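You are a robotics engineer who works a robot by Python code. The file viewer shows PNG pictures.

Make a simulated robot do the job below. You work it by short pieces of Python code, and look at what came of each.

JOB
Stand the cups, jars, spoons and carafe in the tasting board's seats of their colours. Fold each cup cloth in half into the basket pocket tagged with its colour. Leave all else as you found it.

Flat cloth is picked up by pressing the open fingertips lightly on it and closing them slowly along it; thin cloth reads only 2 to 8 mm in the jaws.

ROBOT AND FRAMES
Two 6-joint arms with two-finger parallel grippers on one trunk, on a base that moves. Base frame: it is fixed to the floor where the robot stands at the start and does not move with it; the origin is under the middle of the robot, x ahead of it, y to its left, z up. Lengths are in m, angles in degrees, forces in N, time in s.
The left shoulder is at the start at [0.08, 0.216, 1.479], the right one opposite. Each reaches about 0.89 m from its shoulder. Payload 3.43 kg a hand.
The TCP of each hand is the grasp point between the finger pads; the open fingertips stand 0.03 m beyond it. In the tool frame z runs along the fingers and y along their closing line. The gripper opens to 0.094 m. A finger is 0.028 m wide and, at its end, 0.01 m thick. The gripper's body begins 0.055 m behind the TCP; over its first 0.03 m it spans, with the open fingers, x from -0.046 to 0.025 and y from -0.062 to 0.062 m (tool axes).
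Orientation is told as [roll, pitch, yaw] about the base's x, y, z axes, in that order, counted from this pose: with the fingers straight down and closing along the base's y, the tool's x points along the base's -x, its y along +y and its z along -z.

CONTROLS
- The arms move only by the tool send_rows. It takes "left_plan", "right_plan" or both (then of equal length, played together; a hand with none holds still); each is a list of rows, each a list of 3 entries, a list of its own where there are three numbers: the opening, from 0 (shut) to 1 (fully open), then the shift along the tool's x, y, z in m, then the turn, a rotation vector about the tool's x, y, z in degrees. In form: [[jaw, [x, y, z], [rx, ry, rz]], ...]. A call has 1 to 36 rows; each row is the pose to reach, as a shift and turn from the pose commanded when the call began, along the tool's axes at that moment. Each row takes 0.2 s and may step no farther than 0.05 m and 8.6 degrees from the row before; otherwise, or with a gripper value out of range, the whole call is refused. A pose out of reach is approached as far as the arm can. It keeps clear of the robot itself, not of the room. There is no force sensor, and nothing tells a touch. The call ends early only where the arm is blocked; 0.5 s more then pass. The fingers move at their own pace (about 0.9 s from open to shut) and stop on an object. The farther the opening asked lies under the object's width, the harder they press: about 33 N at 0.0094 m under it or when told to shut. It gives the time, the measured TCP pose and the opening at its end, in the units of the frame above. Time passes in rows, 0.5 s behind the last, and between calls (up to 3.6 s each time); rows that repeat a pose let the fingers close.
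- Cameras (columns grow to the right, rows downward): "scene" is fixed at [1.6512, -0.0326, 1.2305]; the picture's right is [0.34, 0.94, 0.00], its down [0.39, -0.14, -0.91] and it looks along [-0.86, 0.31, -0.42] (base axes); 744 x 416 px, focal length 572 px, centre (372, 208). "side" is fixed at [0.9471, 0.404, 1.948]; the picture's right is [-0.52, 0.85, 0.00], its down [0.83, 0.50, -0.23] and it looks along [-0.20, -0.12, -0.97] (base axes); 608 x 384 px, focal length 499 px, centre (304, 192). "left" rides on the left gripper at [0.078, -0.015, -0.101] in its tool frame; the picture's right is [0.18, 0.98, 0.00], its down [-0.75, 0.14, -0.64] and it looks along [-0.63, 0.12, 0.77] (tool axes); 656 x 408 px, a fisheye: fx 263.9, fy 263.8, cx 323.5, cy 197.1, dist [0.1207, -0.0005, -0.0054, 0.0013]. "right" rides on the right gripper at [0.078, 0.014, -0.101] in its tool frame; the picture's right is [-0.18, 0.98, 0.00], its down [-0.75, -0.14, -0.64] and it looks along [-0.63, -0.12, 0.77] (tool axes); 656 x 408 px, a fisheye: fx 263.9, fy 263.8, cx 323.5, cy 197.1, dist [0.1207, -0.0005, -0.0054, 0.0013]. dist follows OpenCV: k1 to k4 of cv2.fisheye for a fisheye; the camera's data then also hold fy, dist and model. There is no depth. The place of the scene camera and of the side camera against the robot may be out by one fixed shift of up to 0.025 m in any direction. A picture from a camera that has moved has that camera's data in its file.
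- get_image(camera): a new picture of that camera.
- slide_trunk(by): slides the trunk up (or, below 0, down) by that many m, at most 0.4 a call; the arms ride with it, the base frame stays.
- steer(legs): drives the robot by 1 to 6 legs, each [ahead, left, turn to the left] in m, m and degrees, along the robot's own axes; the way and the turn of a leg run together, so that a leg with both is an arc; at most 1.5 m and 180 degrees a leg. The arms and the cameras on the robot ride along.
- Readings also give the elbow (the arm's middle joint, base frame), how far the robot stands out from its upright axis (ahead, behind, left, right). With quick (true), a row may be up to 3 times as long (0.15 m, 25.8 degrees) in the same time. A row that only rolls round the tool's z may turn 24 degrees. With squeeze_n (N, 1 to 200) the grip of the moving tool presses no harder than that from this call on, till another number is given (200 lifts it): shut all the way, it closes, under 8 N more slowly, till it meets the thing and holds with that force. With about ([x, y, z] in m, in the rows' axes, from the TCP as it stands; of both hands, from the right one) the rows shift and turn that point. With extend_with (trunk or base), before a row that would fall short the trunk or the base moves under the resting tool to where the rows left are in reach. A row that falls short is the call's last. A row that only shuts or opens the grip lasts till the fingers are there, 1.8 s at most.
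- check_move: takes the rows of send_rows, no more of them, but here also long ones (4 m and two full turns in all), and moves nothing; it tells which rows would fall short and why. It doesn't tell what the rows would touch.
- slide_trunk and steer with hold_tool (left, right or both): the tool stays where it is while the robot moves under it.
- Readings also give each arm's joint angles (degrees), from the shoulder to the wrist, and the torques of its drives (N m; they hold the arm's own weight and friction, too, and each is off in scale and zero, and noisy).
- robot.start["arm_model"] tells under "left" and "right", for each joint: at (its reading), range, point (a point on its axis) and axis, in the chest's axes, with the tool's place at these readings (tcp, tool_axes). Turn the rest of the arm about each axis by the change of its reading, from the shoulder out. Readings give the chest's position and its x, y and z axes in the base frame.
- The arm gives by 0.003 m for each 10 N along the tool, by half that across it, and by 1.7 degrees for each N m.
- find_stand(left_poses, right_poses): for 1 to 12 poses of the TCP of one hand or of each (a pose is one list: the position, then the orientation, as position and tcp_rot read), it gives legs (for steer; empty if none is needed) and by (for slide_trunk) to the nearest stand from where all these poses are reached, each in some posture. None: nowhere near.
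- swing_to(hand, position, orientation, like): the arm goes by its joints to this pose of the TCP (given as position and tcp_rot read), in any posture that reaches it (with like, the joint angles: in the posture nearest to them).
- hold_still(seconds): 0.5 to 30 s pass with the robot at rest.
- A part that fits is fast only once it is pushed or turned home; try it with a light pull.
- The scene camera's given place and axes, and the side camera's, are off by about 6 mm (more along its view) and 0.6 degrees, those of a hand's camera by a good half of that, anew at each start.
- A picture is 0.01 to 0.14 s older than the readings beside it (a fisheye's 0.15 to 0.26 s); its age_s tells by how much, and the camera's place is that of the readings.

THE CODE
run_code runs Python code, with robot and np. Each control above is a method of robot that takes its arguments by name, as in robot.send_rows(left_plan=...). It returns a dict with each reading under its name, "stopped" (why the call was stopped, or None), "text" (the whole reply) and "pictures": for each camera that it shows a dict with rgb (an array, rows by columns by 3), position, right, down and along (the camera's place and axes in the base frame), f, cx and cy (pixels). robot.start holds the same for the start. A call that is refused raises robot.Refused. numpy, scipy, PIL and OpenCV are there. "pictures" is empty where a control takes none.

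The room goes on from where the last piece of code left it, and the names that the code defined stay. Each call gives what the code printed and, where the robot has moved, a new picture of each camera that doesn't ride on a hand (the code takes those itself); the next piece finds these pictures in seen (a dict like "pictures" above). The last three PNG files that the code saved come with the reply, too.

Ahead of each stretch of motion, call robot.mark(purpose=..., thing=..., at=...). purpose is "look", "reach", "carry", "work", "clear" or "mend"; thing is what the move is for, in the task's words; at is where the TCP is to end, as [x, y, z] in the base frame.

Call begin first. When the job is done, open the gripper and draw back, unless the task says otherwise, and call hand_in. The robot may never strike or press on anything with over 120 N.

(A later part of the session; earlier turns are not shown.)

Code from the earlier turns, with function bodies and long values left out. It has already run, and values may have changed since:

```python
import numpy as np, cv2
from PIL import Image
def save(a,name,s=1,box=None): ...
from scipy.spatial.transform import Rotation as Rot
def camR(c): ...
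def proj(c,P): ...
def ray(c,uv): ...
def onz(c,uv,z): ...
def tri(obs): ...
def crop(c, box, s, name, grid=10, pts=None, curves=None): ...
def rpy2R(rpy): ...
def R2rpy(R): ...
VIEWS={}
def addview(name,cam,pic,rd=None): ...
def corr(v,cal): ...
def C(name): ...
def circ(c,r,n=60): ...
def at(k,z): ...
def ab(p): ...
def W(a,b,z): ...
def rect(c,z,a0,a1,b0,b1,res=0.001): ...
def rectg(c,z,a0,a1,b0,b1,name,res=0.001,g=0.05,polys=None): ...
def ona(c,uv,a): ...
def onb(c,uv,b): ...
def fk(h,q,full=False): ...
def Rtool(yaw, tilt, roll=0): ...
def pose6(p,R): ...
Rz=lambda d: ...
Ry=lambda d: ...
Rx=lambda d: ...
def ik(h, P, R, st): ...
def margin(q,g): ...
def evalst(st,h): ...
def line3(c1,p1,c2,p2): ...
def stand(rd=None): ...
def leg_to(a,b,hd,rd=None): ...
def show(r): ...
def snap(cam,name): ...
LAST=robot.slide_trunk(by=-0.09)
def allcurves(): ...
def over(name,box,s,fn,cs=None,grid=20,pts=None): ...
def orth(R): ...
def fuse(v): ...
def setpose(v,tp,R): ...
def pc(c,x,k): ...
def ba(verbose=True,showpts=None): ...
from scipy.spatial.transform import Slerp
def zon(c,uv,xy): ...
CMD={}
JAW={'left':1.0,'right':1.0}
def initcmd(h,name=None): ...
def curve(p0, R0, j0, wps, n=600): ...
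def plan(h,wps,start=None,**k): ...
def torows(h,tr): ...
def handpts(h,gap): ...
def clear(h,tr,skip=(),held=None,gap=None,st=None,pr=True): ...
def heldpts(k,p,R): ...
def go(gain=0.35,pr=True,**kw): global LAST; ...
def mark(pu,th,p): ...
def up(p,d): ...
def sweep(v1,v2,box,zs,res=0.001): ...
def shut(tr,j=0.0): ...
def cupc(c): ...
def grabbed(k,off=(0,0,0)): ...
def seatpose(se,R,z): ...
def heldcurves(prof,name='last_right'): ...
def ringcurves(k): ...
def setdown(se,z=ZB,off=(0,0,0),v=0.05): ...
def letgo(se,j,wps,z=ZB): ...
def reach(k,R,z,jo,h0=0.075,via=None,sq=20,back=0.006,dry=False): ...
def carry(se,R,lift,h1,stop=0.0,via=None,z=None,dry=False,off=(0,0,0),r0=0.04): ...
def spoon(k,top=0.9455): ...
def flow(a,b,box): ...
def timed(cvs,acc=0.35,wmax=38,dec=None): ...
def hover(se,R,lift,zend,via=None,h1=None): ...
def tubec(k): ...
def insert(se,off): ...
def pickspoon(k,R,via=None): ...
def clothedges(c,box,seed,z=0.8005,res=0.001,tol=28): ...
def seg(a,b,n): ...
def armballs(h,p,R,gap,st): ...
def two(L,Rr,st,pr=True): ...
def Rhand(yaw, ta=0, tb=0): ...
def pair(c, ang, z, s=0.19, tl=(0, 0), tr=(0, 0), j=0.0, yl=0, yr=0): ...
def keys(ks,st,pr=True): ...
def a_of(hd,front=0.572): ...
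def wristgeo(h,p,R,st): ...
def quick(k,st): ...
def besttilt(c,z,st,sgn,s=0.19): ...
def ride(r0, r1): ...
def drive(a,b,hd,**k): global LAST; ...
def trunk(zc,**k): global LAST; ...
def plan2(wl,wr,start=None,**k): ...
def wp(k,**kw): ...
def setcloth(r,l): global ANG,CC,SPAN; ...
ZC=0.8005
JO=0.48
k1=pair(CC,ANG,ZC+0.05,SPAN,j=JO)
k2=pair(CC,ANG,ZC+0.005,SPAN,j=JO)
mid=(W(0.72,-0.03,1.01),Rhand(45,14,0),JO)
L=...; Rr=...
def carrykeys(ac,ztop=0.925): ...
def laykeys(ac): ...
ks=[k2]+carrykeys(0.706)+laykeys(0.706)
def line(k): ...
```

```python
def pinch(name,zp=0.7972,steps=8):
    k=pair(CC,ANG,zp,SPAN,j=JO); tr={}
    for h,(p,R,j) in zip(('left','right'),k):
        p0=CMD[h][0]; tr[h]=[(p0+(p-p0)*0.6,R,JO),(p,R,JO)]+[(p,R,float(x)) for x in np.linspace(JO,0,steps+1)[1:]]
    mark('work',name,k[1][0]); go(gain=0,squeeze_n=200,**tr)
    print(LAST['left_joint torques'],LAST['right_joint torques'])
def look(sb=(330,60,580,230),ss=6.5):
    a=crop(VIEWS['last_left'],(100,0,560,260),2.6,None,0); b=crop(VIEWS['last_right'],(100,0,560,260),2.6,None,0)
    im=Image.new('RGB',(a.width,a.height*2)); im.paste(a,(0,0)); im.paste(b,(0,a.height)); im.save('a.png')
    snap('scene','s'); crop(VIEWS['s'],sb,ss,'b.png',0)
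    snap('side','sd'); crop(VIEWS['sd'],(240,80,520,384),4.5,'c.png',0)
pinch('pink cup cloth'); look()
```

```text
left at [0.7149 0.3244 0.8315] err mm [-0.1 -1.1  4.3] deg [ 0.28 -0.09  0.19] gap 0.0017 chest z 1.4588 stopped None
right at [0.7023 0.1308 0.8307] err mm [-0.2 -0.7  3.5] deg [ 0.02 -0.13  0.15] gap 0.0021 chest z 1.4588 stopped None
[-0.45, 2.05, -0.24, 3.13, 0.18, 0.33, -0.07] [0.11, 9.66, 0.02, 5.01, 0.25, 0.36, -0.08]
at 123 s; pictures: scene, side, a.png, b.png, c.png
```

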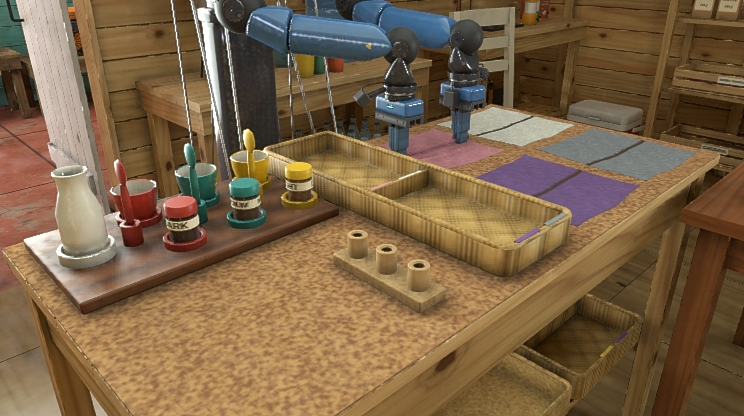

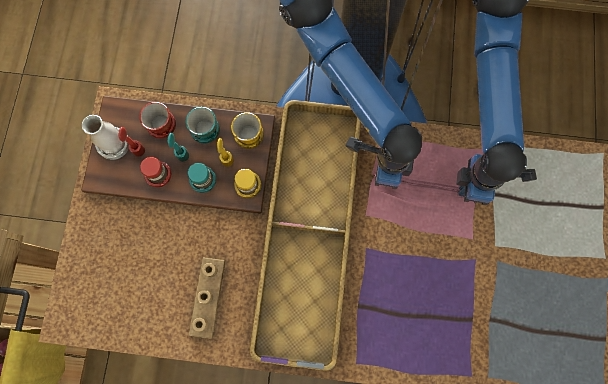

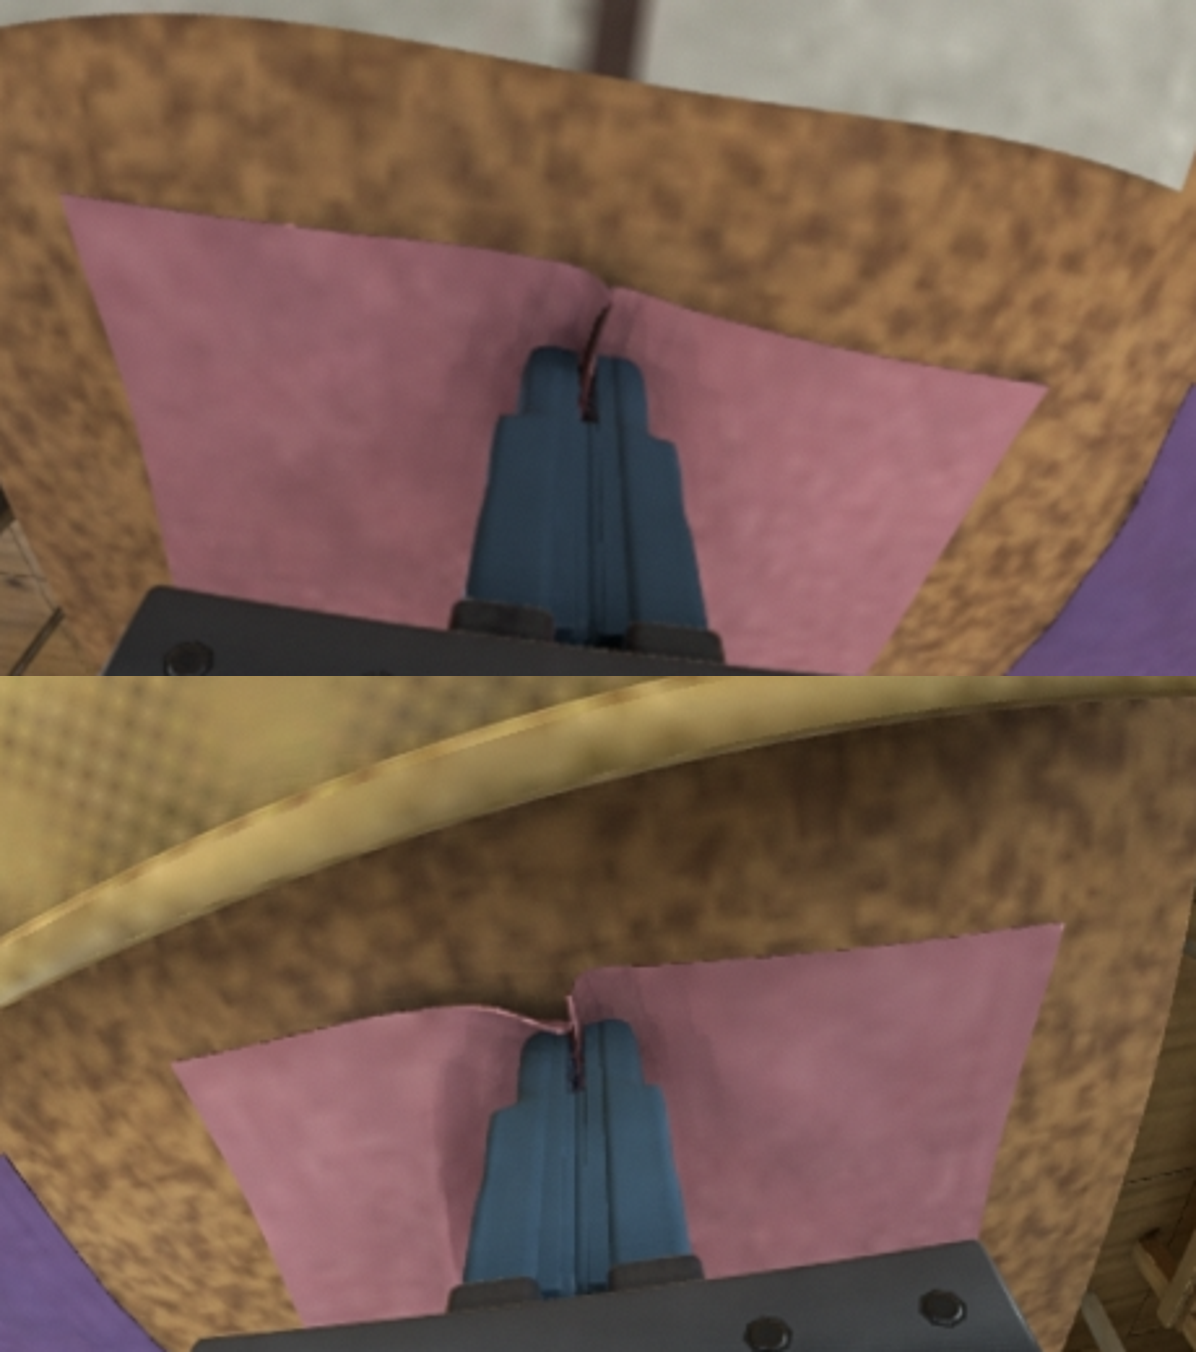

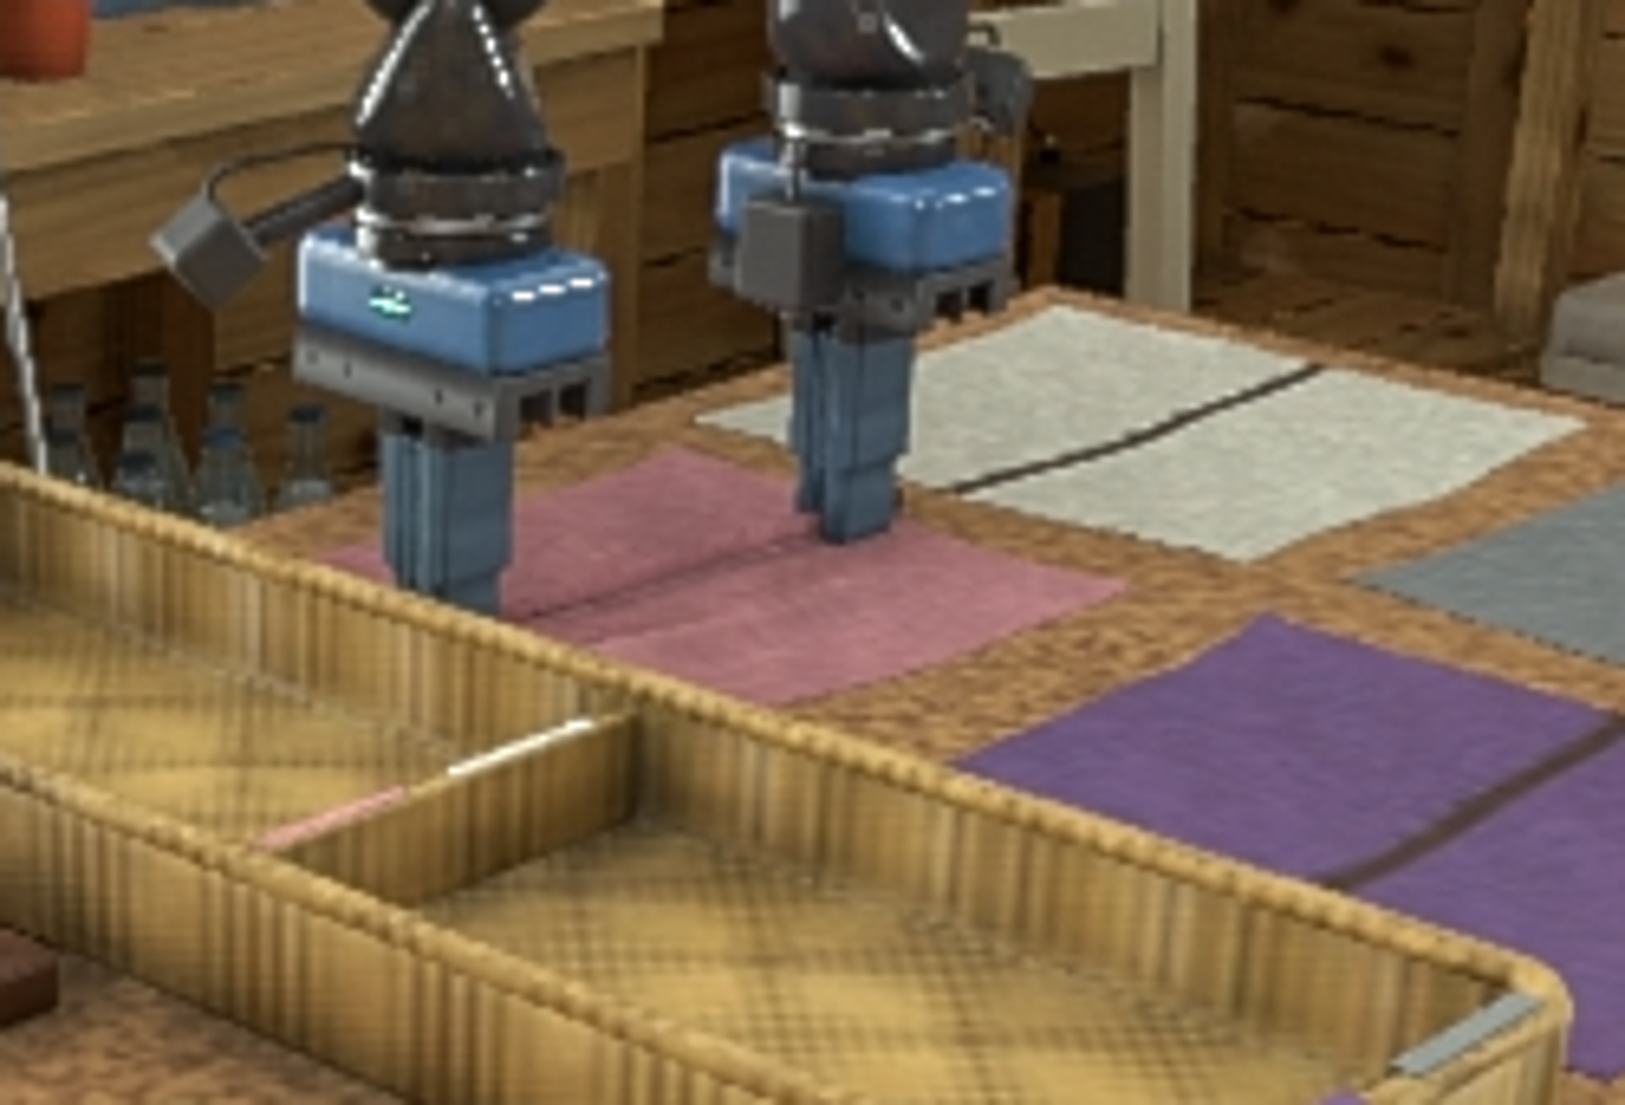

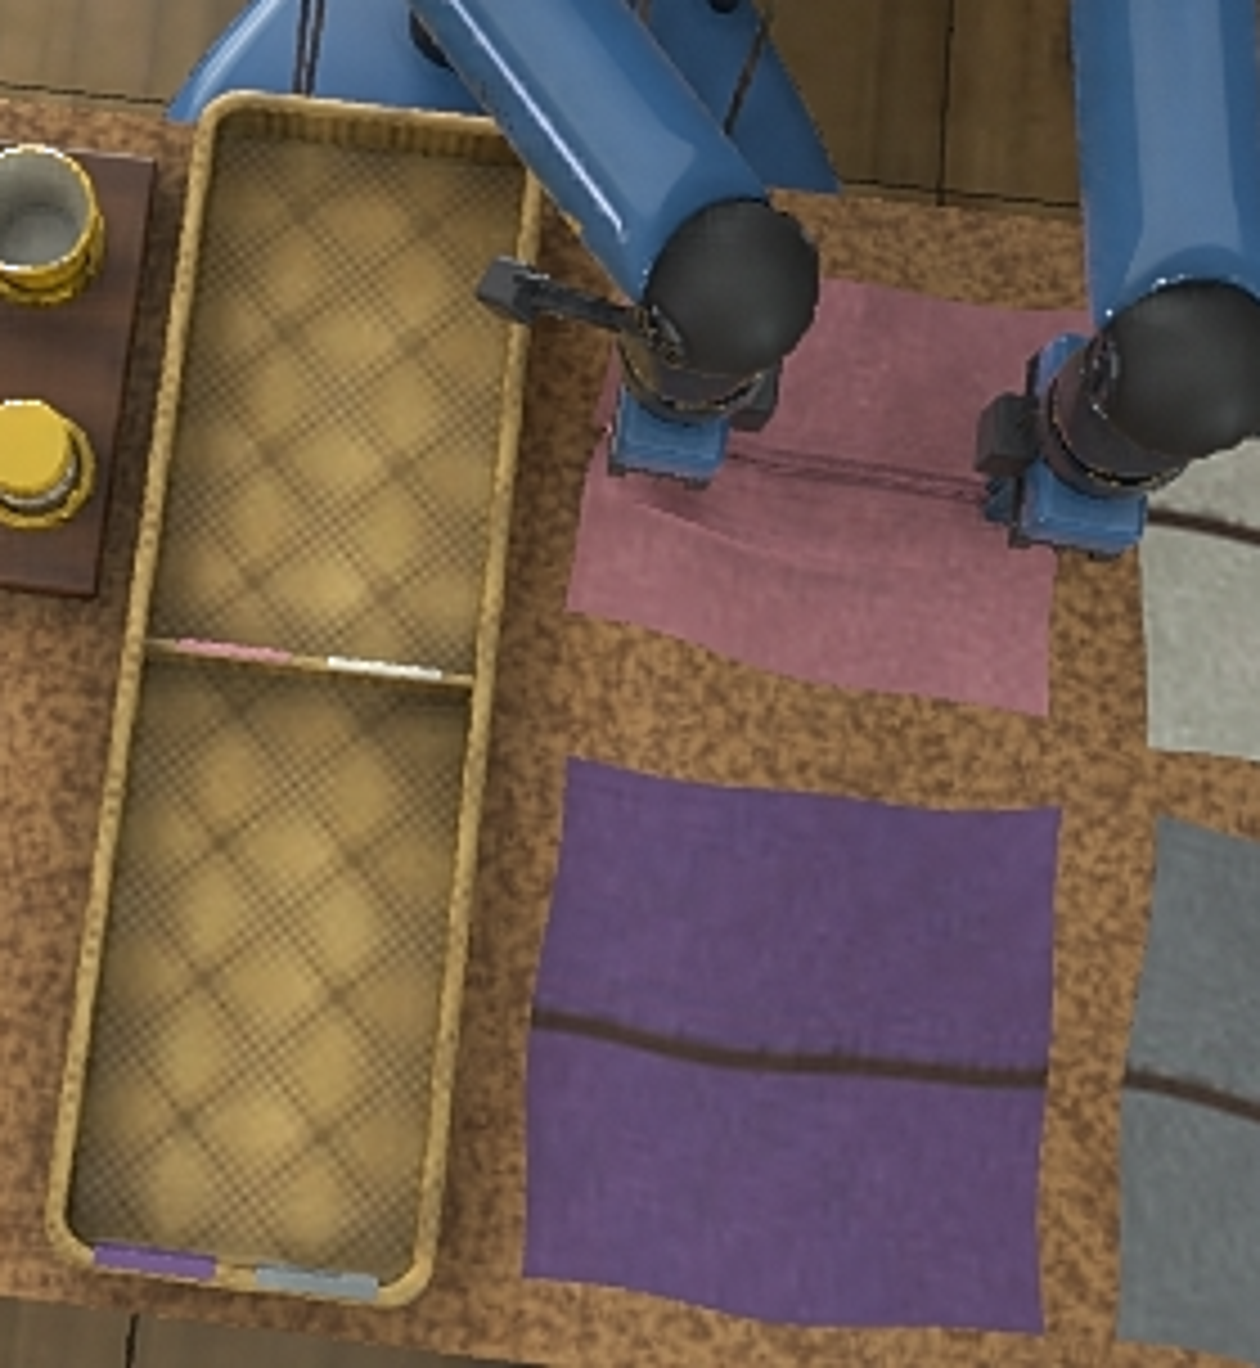

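```python
a=crop(VIEWS['last_left'],(280,85,380,185),8,None,0); b=crop(VIEWS['last_right'],(270,85,370,185),8,None,0)
im=Image.new('RGB',(a.width*2,a.height)); im.paste(a,(0,0)); im.paste(b,(a.width,0)); im=im.point(lambda x:int(255*min(1,x/160)**0.8)); im.save('a.png')
crop(VIEWS['s'],(385,125,485,170),16,'b.png',0)
rectg(C('sd'),0.8005,0.56,0.86,0.07,0.39,'c.png',0.0003,0.05)
```

```text
at 123 s; pictures: a.png, b.png, c.png
```

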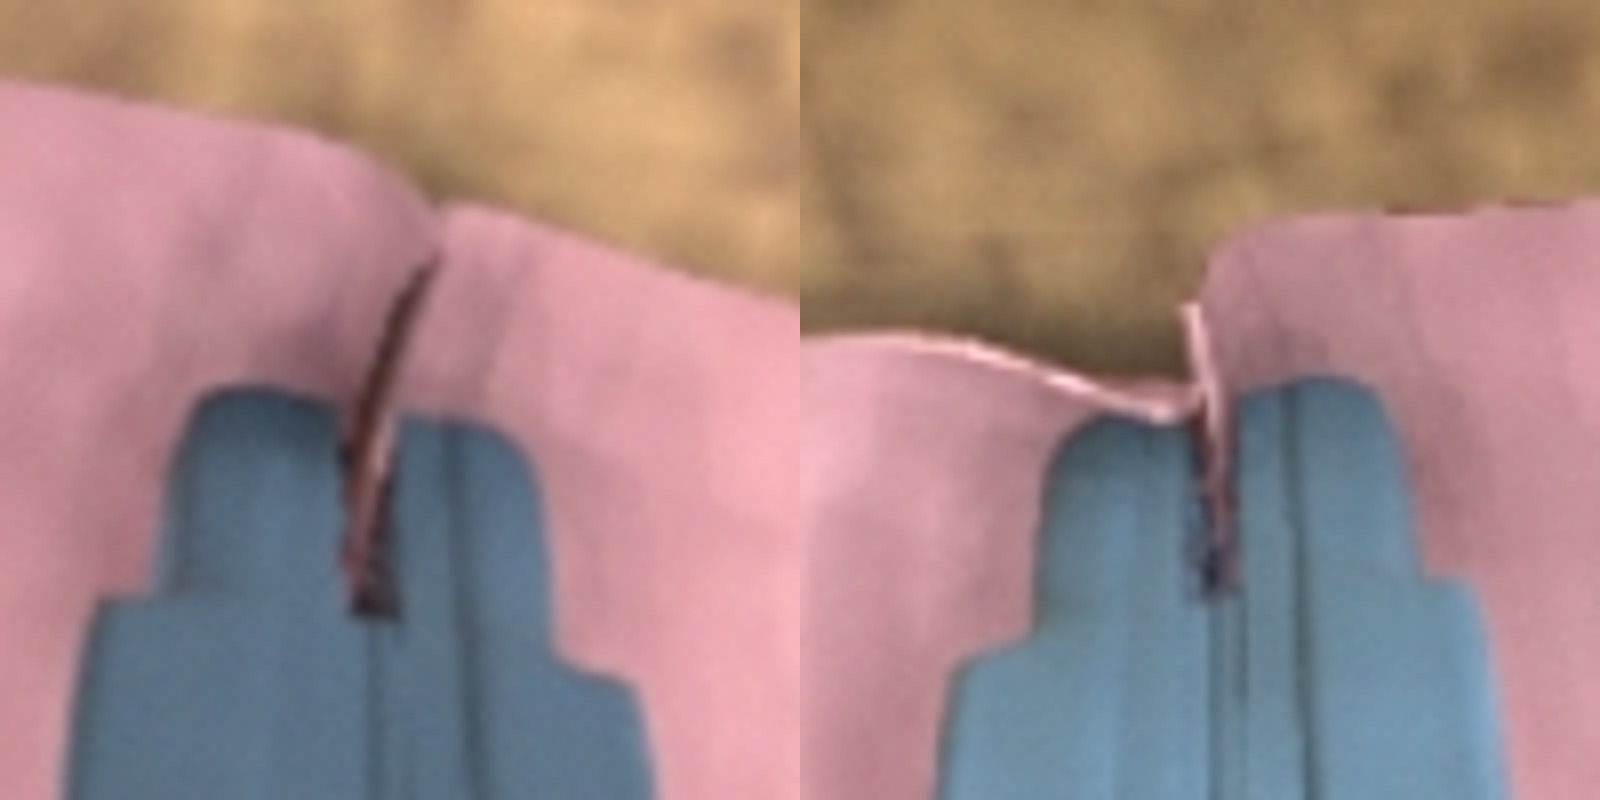

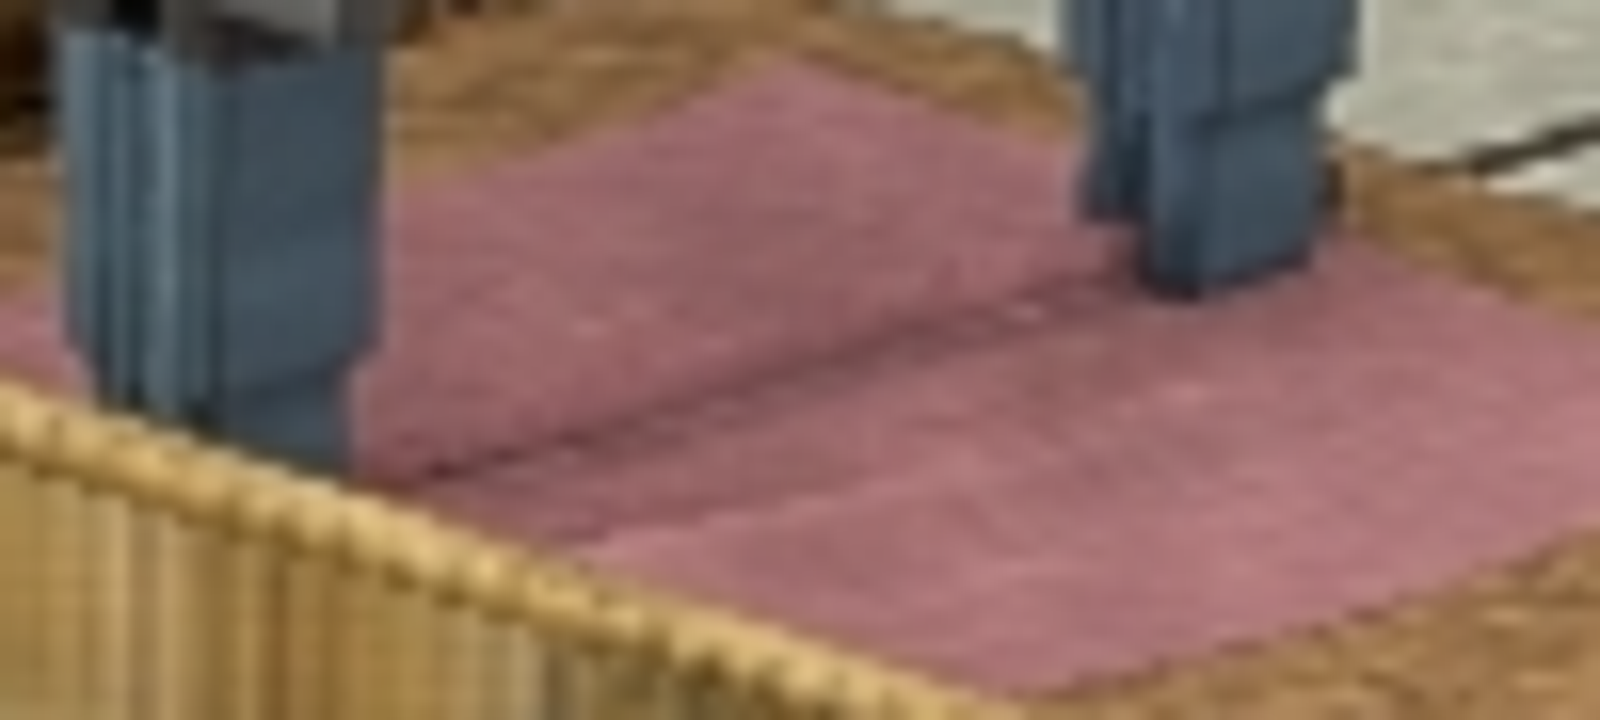

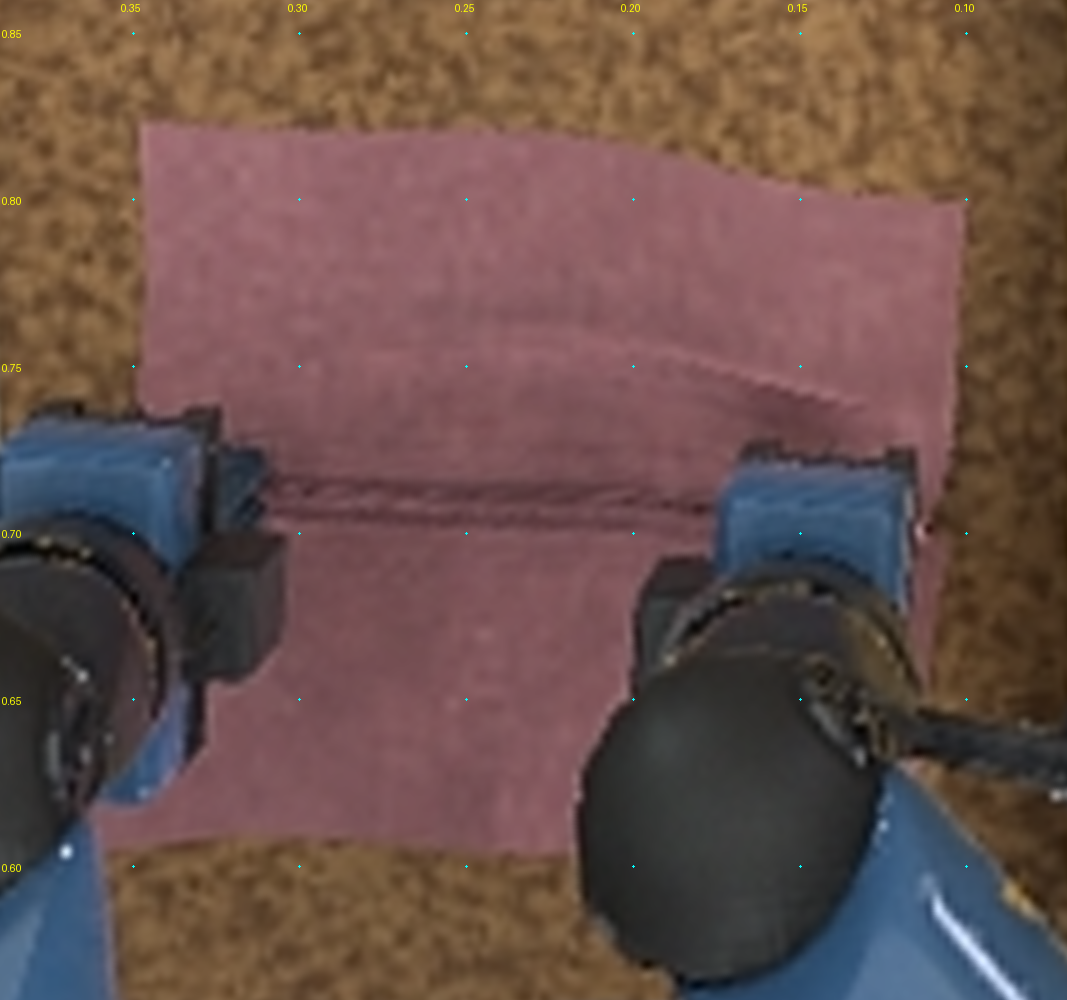

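```python
def P(a,b,z,ang,tl=(0,0),tr=(0,0),s=None,j=0.0,v=0.2,r=0.5): return dict(x=np.array([a,b,z,ang,*tl,*tr,s or SPAN,j],float),v=v,r=r)
def xpair(x): return pair(x[:2],x[3],x[2],x[8],x[4:6],x[6:8],x[9])
def pairplan(ks,n=60,**kw):
    X=np.array([k['x'] for k in ks]); m=len(ks)-1; u=np.linspace(0,m,n*m+1)
    Y=np.stack([np.interp(u,range(m+1),X[:,k]) for k in range(X.shape[1])],1)
    for i in range(1,m):
        f=ks[i]['r']
        if f<=0: continue
        A=X[i]+(X[i-1]-X[i])*f; B=X[i]+(X[i+1]-X[i])*f; k=np.abs(u-i)<=f; t=(0.5+0.5*(u[k]-i)/f)[:,None]
        Y[k]=(1-t)**2*A+2*t*(1-t)*X[i]+t**2*B
    ps=[xpair(y) for y in Y]; V=np.array([k['v'] for k in ks[1:]])[np.minimum(u.astype(int),m-1)]
    uu=np.linspace(0,m,600*m+1); cvs=[]
    for s in(0,1):
        pos=np.array([p[s][0] for p in ps]); rot=Slerp(u,Rot.from_matrix(np.array([p[s][1] for p in ps])))(uu)
        cvs.append((np.stack([np.interp(uu,u,pos[:,k]) for k in range(3)],1),rot,np.interp(uu,u,Y[:,9]),np.interp(uu,u,V)))
    return timed(cvs,**kw)
AC=0.706
K0=P(*CC,0.7972,ANG); K1=P(*CC,0.905,ANG,v=0.12,r=0.3); K2=P(AC,0.20,0.93,-48,tr=(0,4)); K3=P(AC,0.10,0.93,-90,tr=(0,8))
L,Rr=pairplan([K0,K1,K2,K3],acc=0.25,wmax=36,dec=6); two(L,Rr,stand())
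print(robot.check_move(left_plan=torows('left',L),right_plan=torows('right',Rr))['text'])
mark('carry','pink cup cloth',Rr[-1][0]); go(left=L,right=Rr); look((290,20,540,210))
```

```text
22 rows {'jl': (7.156, 11), 'jr': (9.518, 11), 'arms': (0.022, 21), 'basket': (0.055, 2), 'thing': ((0.196, 0), 'jarY')}
every row is in reach
left at [0.8025 0.0993 0.9591] err mm [-0.7 -0.7 -0.9] deg [ 0.03 -0.26 -0.18] gap 0.0017 chest z 1.4587 stopped None
right at [0.6096 0.0949 0.9608] err mm [ 0.8 -1.   1.1] deg [ 0.08 -0.2   0.02] gap 0.0019 chest z 1.4587 stopped None
at 128 s; pictures: scene, side, a.png, b.png, c.png
```

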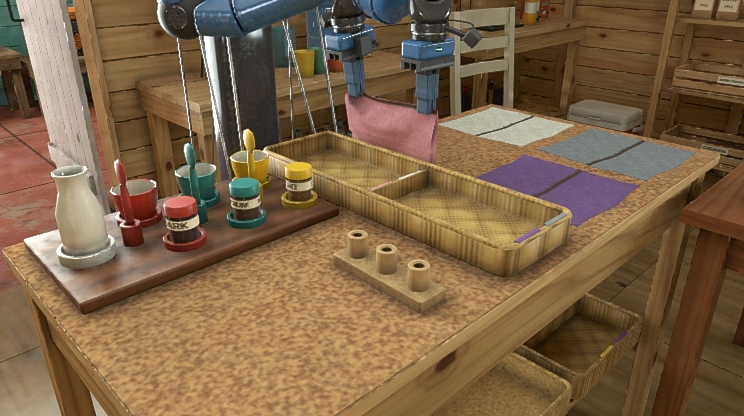

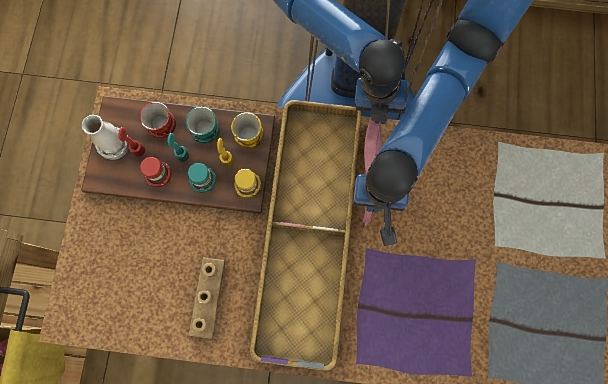

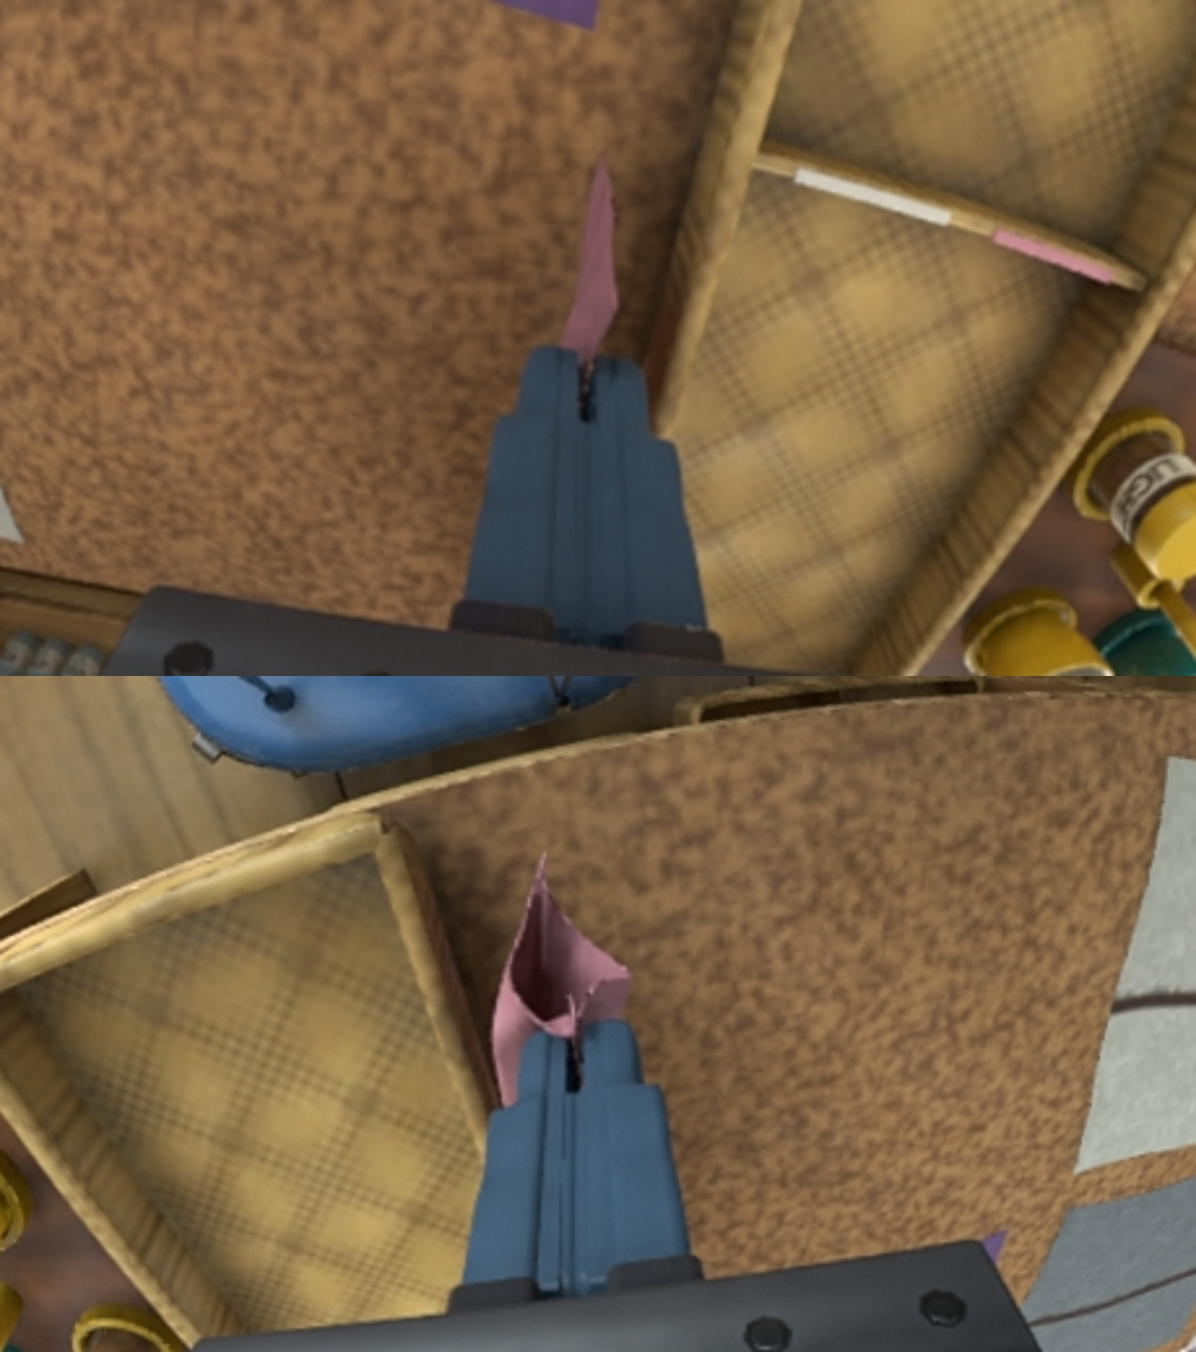

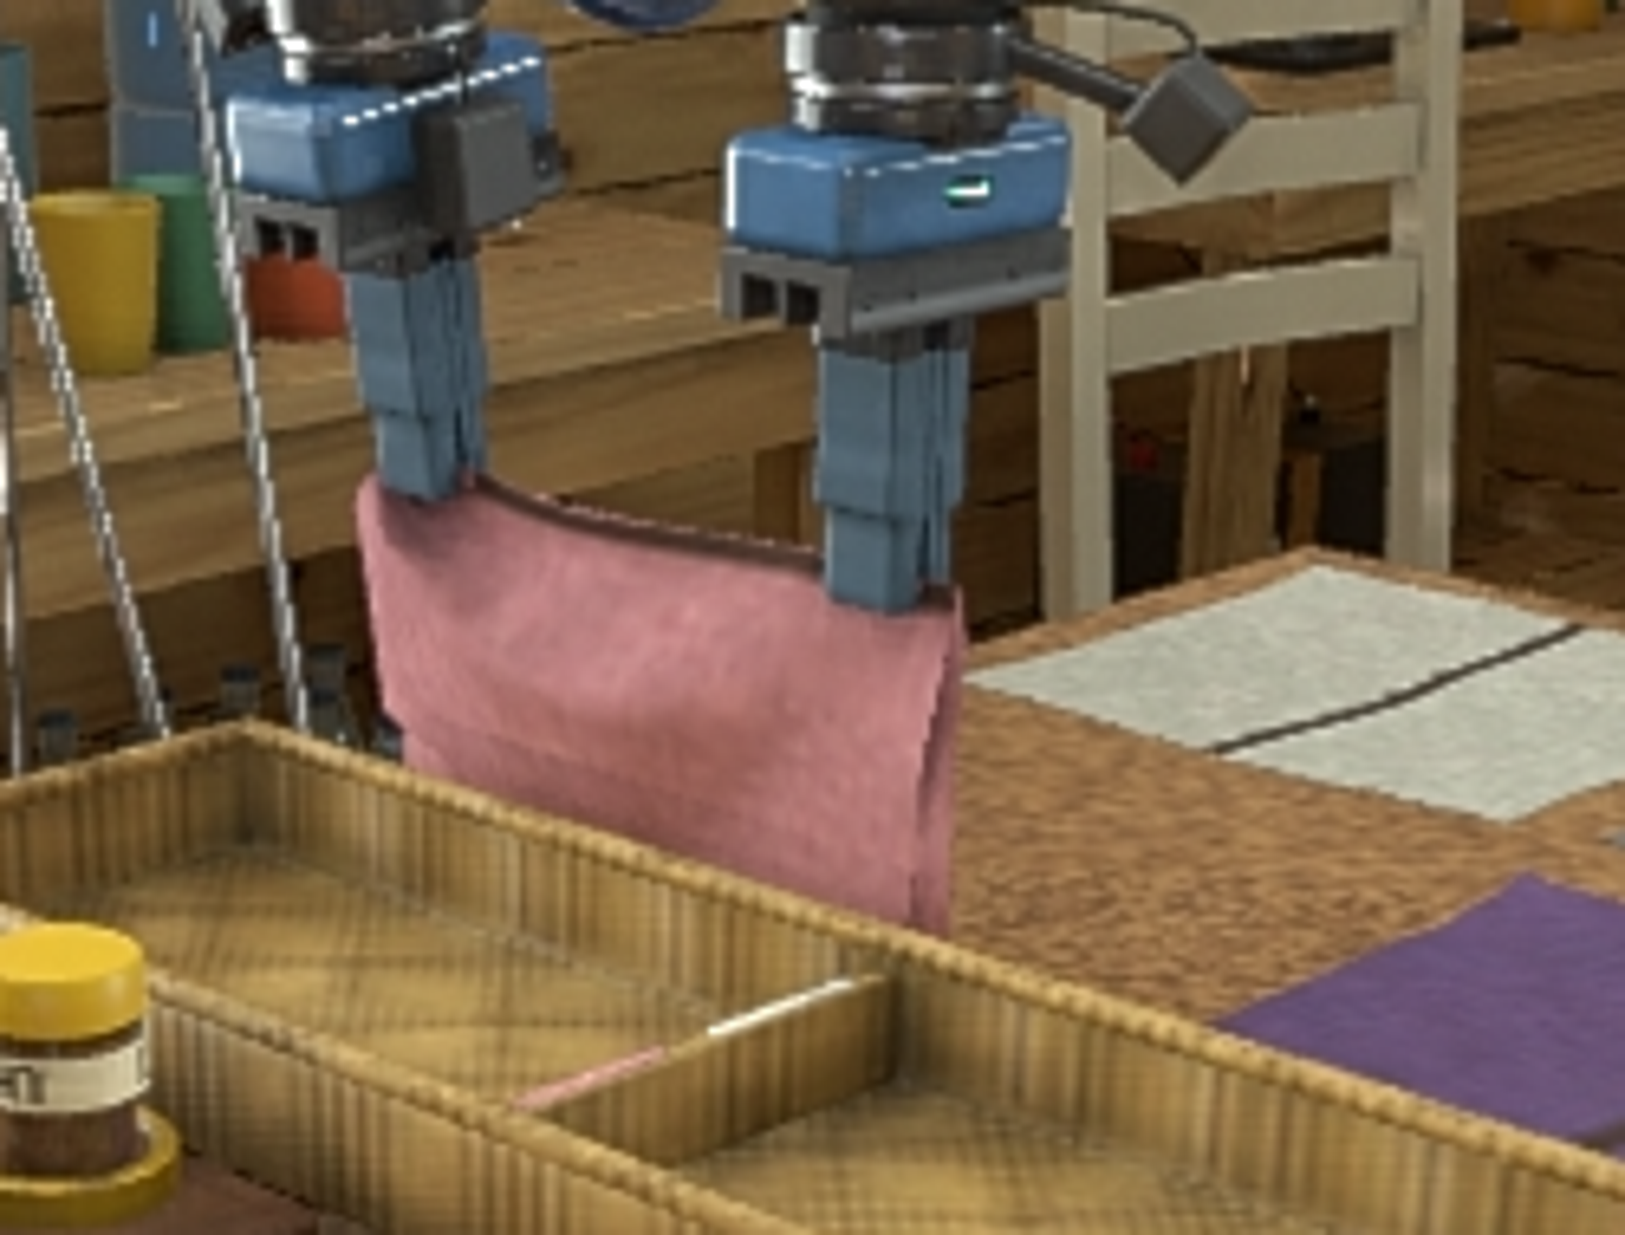

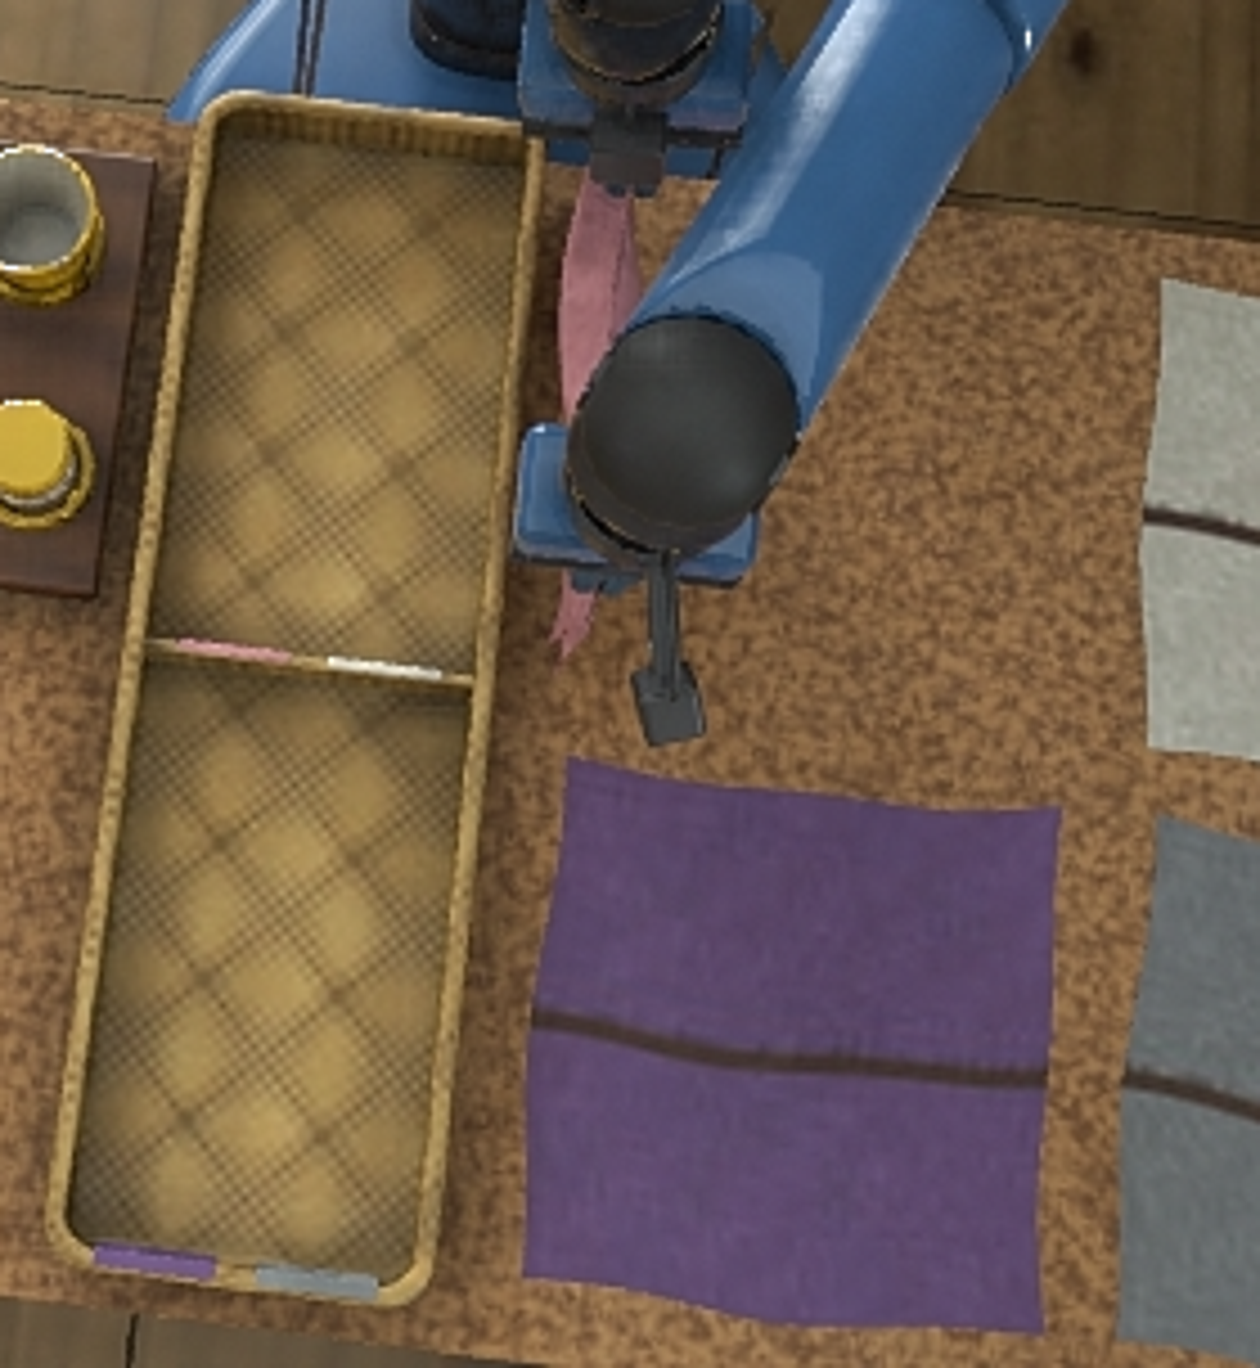

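```python
X,r=tri([(C('last_left'),(331.0,61.8)),(C('sd'),(365,225.7))]); print('far bottom corner',ab(X).round(4),r)
for z in(0.81,0.82,0.83): print(z,ab(onz(C('last_right'),(308.7,67.2),z)).round(4),ab(onz(C('last_left'),(331,61.8),z)).round(4))
print('scene edges',ab(onb(C('s'),[(436,163),(437.5,111),(345,96),(352,137)],0.10)).round(4))
VIEWS['right8']=VIEWS['last_right']; VIEWS['left8']=VIEWS['last_left']
crop(VIEWS['right8'],(60,0,560,110),3.6,'a.png',20)
pocket=lambda a0,a1:[(a0,-0.107),(a0,0.052),(a1,0.052),(a1,-0.107),(a0,-0.107)]
ims=[rectg(C(v),z,0.54,0.88,-0.14,0.09,None,0.0004,0.05,[pocket(0.567,0.845)]) for v,z in(('side0',0.847),('right0',0.847),('right0',0.805))]
im=Image.new('RGB',(sum(i.width for i in ims),ims[0].height)); x=0
for i in ims: im.paste(i,(x,0)); x+=i.width
im.save('b.png')
```

```text
far bottom corner [0.8344 0.0981 0.8422] [[-1.0, 3.8], [-0.2, 1.3]]
0.81 [[0.5852 0.1067 0.81  ]] [[0.8313 0.0958 0.81  ]]
0.82 [[0.583  0.1063 0.82  ]] [[0.8332 0.0965 0.82  ]]
0.83 [[0.5808 0.1058 0.83  ]] [[0.8351 0.0971 0.83  ]]
scene edges [[0.8337 0.1    0.8356]
 [0.831  0.1    0.9368]
 [0.5719 0.1    0.9199]
 [0.5928 0.1    0.8326]]
at 128 s; pictures: a.png, b.png
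```

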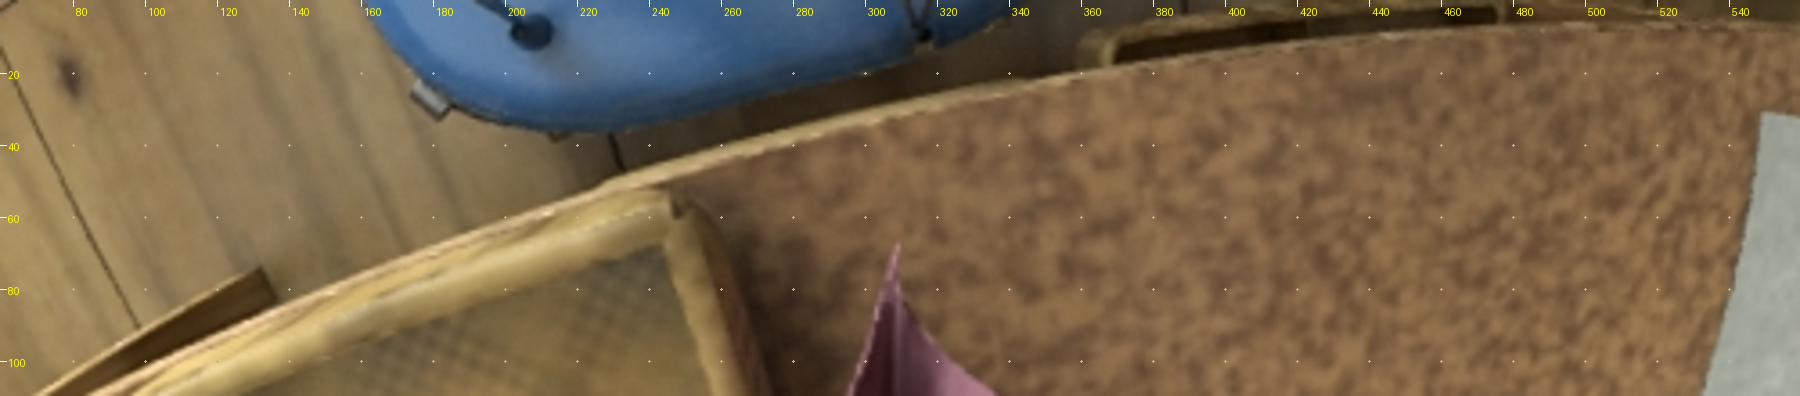

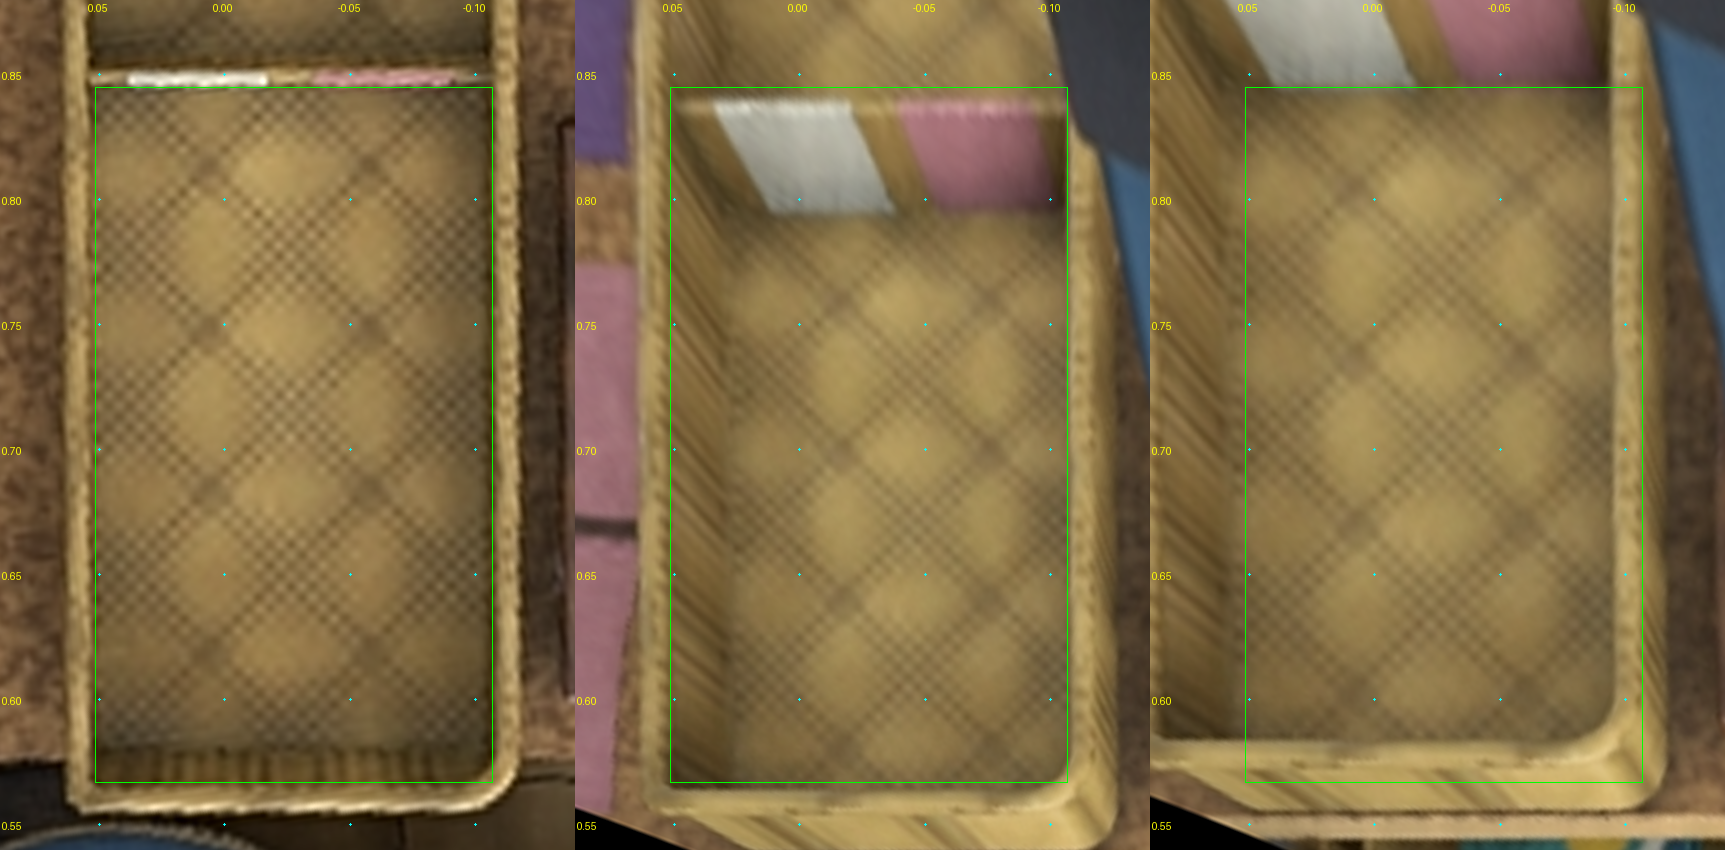

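```python
for z in(0.15,0.2,0.25): print(z,'deck front',ab(onz(C('right8'),[(230,35.5),(270,27),(310,16),(214,39),(181,33)],z)).round(3).tolist())
K4=P(AC,0.04,0.925,-90,tr=(0,7),v=0.12); K5=P(AC,-0.056,0.866,-90,tl=(2,-1),tr=(0,2),v=0.09,r=0.35); K6=P(AC,-0.078,0.815,-90,tl=(3,-2),v=0.05)
L,Rr=pairplan([K3,K4,K5,K6],acc=0.2,dec=6); two(L,Rr,stand())
print(robot.check_move(left_plan=torows('left',L),right_plan=torows('right',Rr))['text'])
mark('work','pink cup cloth',Rr[-1][0]); go(left=L,right=Rr); look((230,60,480,230))
```

```text
0.15 deck front [[0.566, -0.079, 0.15], [0.574, 0.048, 0.15], [0.57, 0.176, 0.15], [0.561, -0.131, 0.15], [0.51, -0.225, 0.15]]
0.2 deck front [[0.564, -0.07, 0.2], [0.572, 0.051, 0.2], [0.568, 0.172, 0.2], [0.559, -0.119, 0.2], [0.511, -0.207, 0.2]]
0.25 deck front [[0.562, -0.06, 0.25], [0.569, 0.053, 0.25], [0.566, 0.167, 0.25], [0.558, -0.106, 0.25], [0.512, -0.19, 0.25]]
18 rows {'jl': (9.822, 0), 'jr': (11.844, 1), 'arms': (0.024, 0), 'basket': (0.013, 17), 'thing': ((0.027, 17), 'jarY')}
every row is in reach
left at [ 0.8023 -0.0787  0.8453] err mm [ 0.7 -1.7  0.3] deg [0.07 0.34 0.18] gap 0.0017 chest z 1.4587 stopped None
right at [ 0.6092 -0.0789  0.8459] err mm [ 0.4 -0.9  0.9] deg [ 0.31 -0.06 -0.13] gap 0.0019 chest z 1.4587 stopped None
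at 132 s; pictures: scene, side, a.png, b.png, c.png
```

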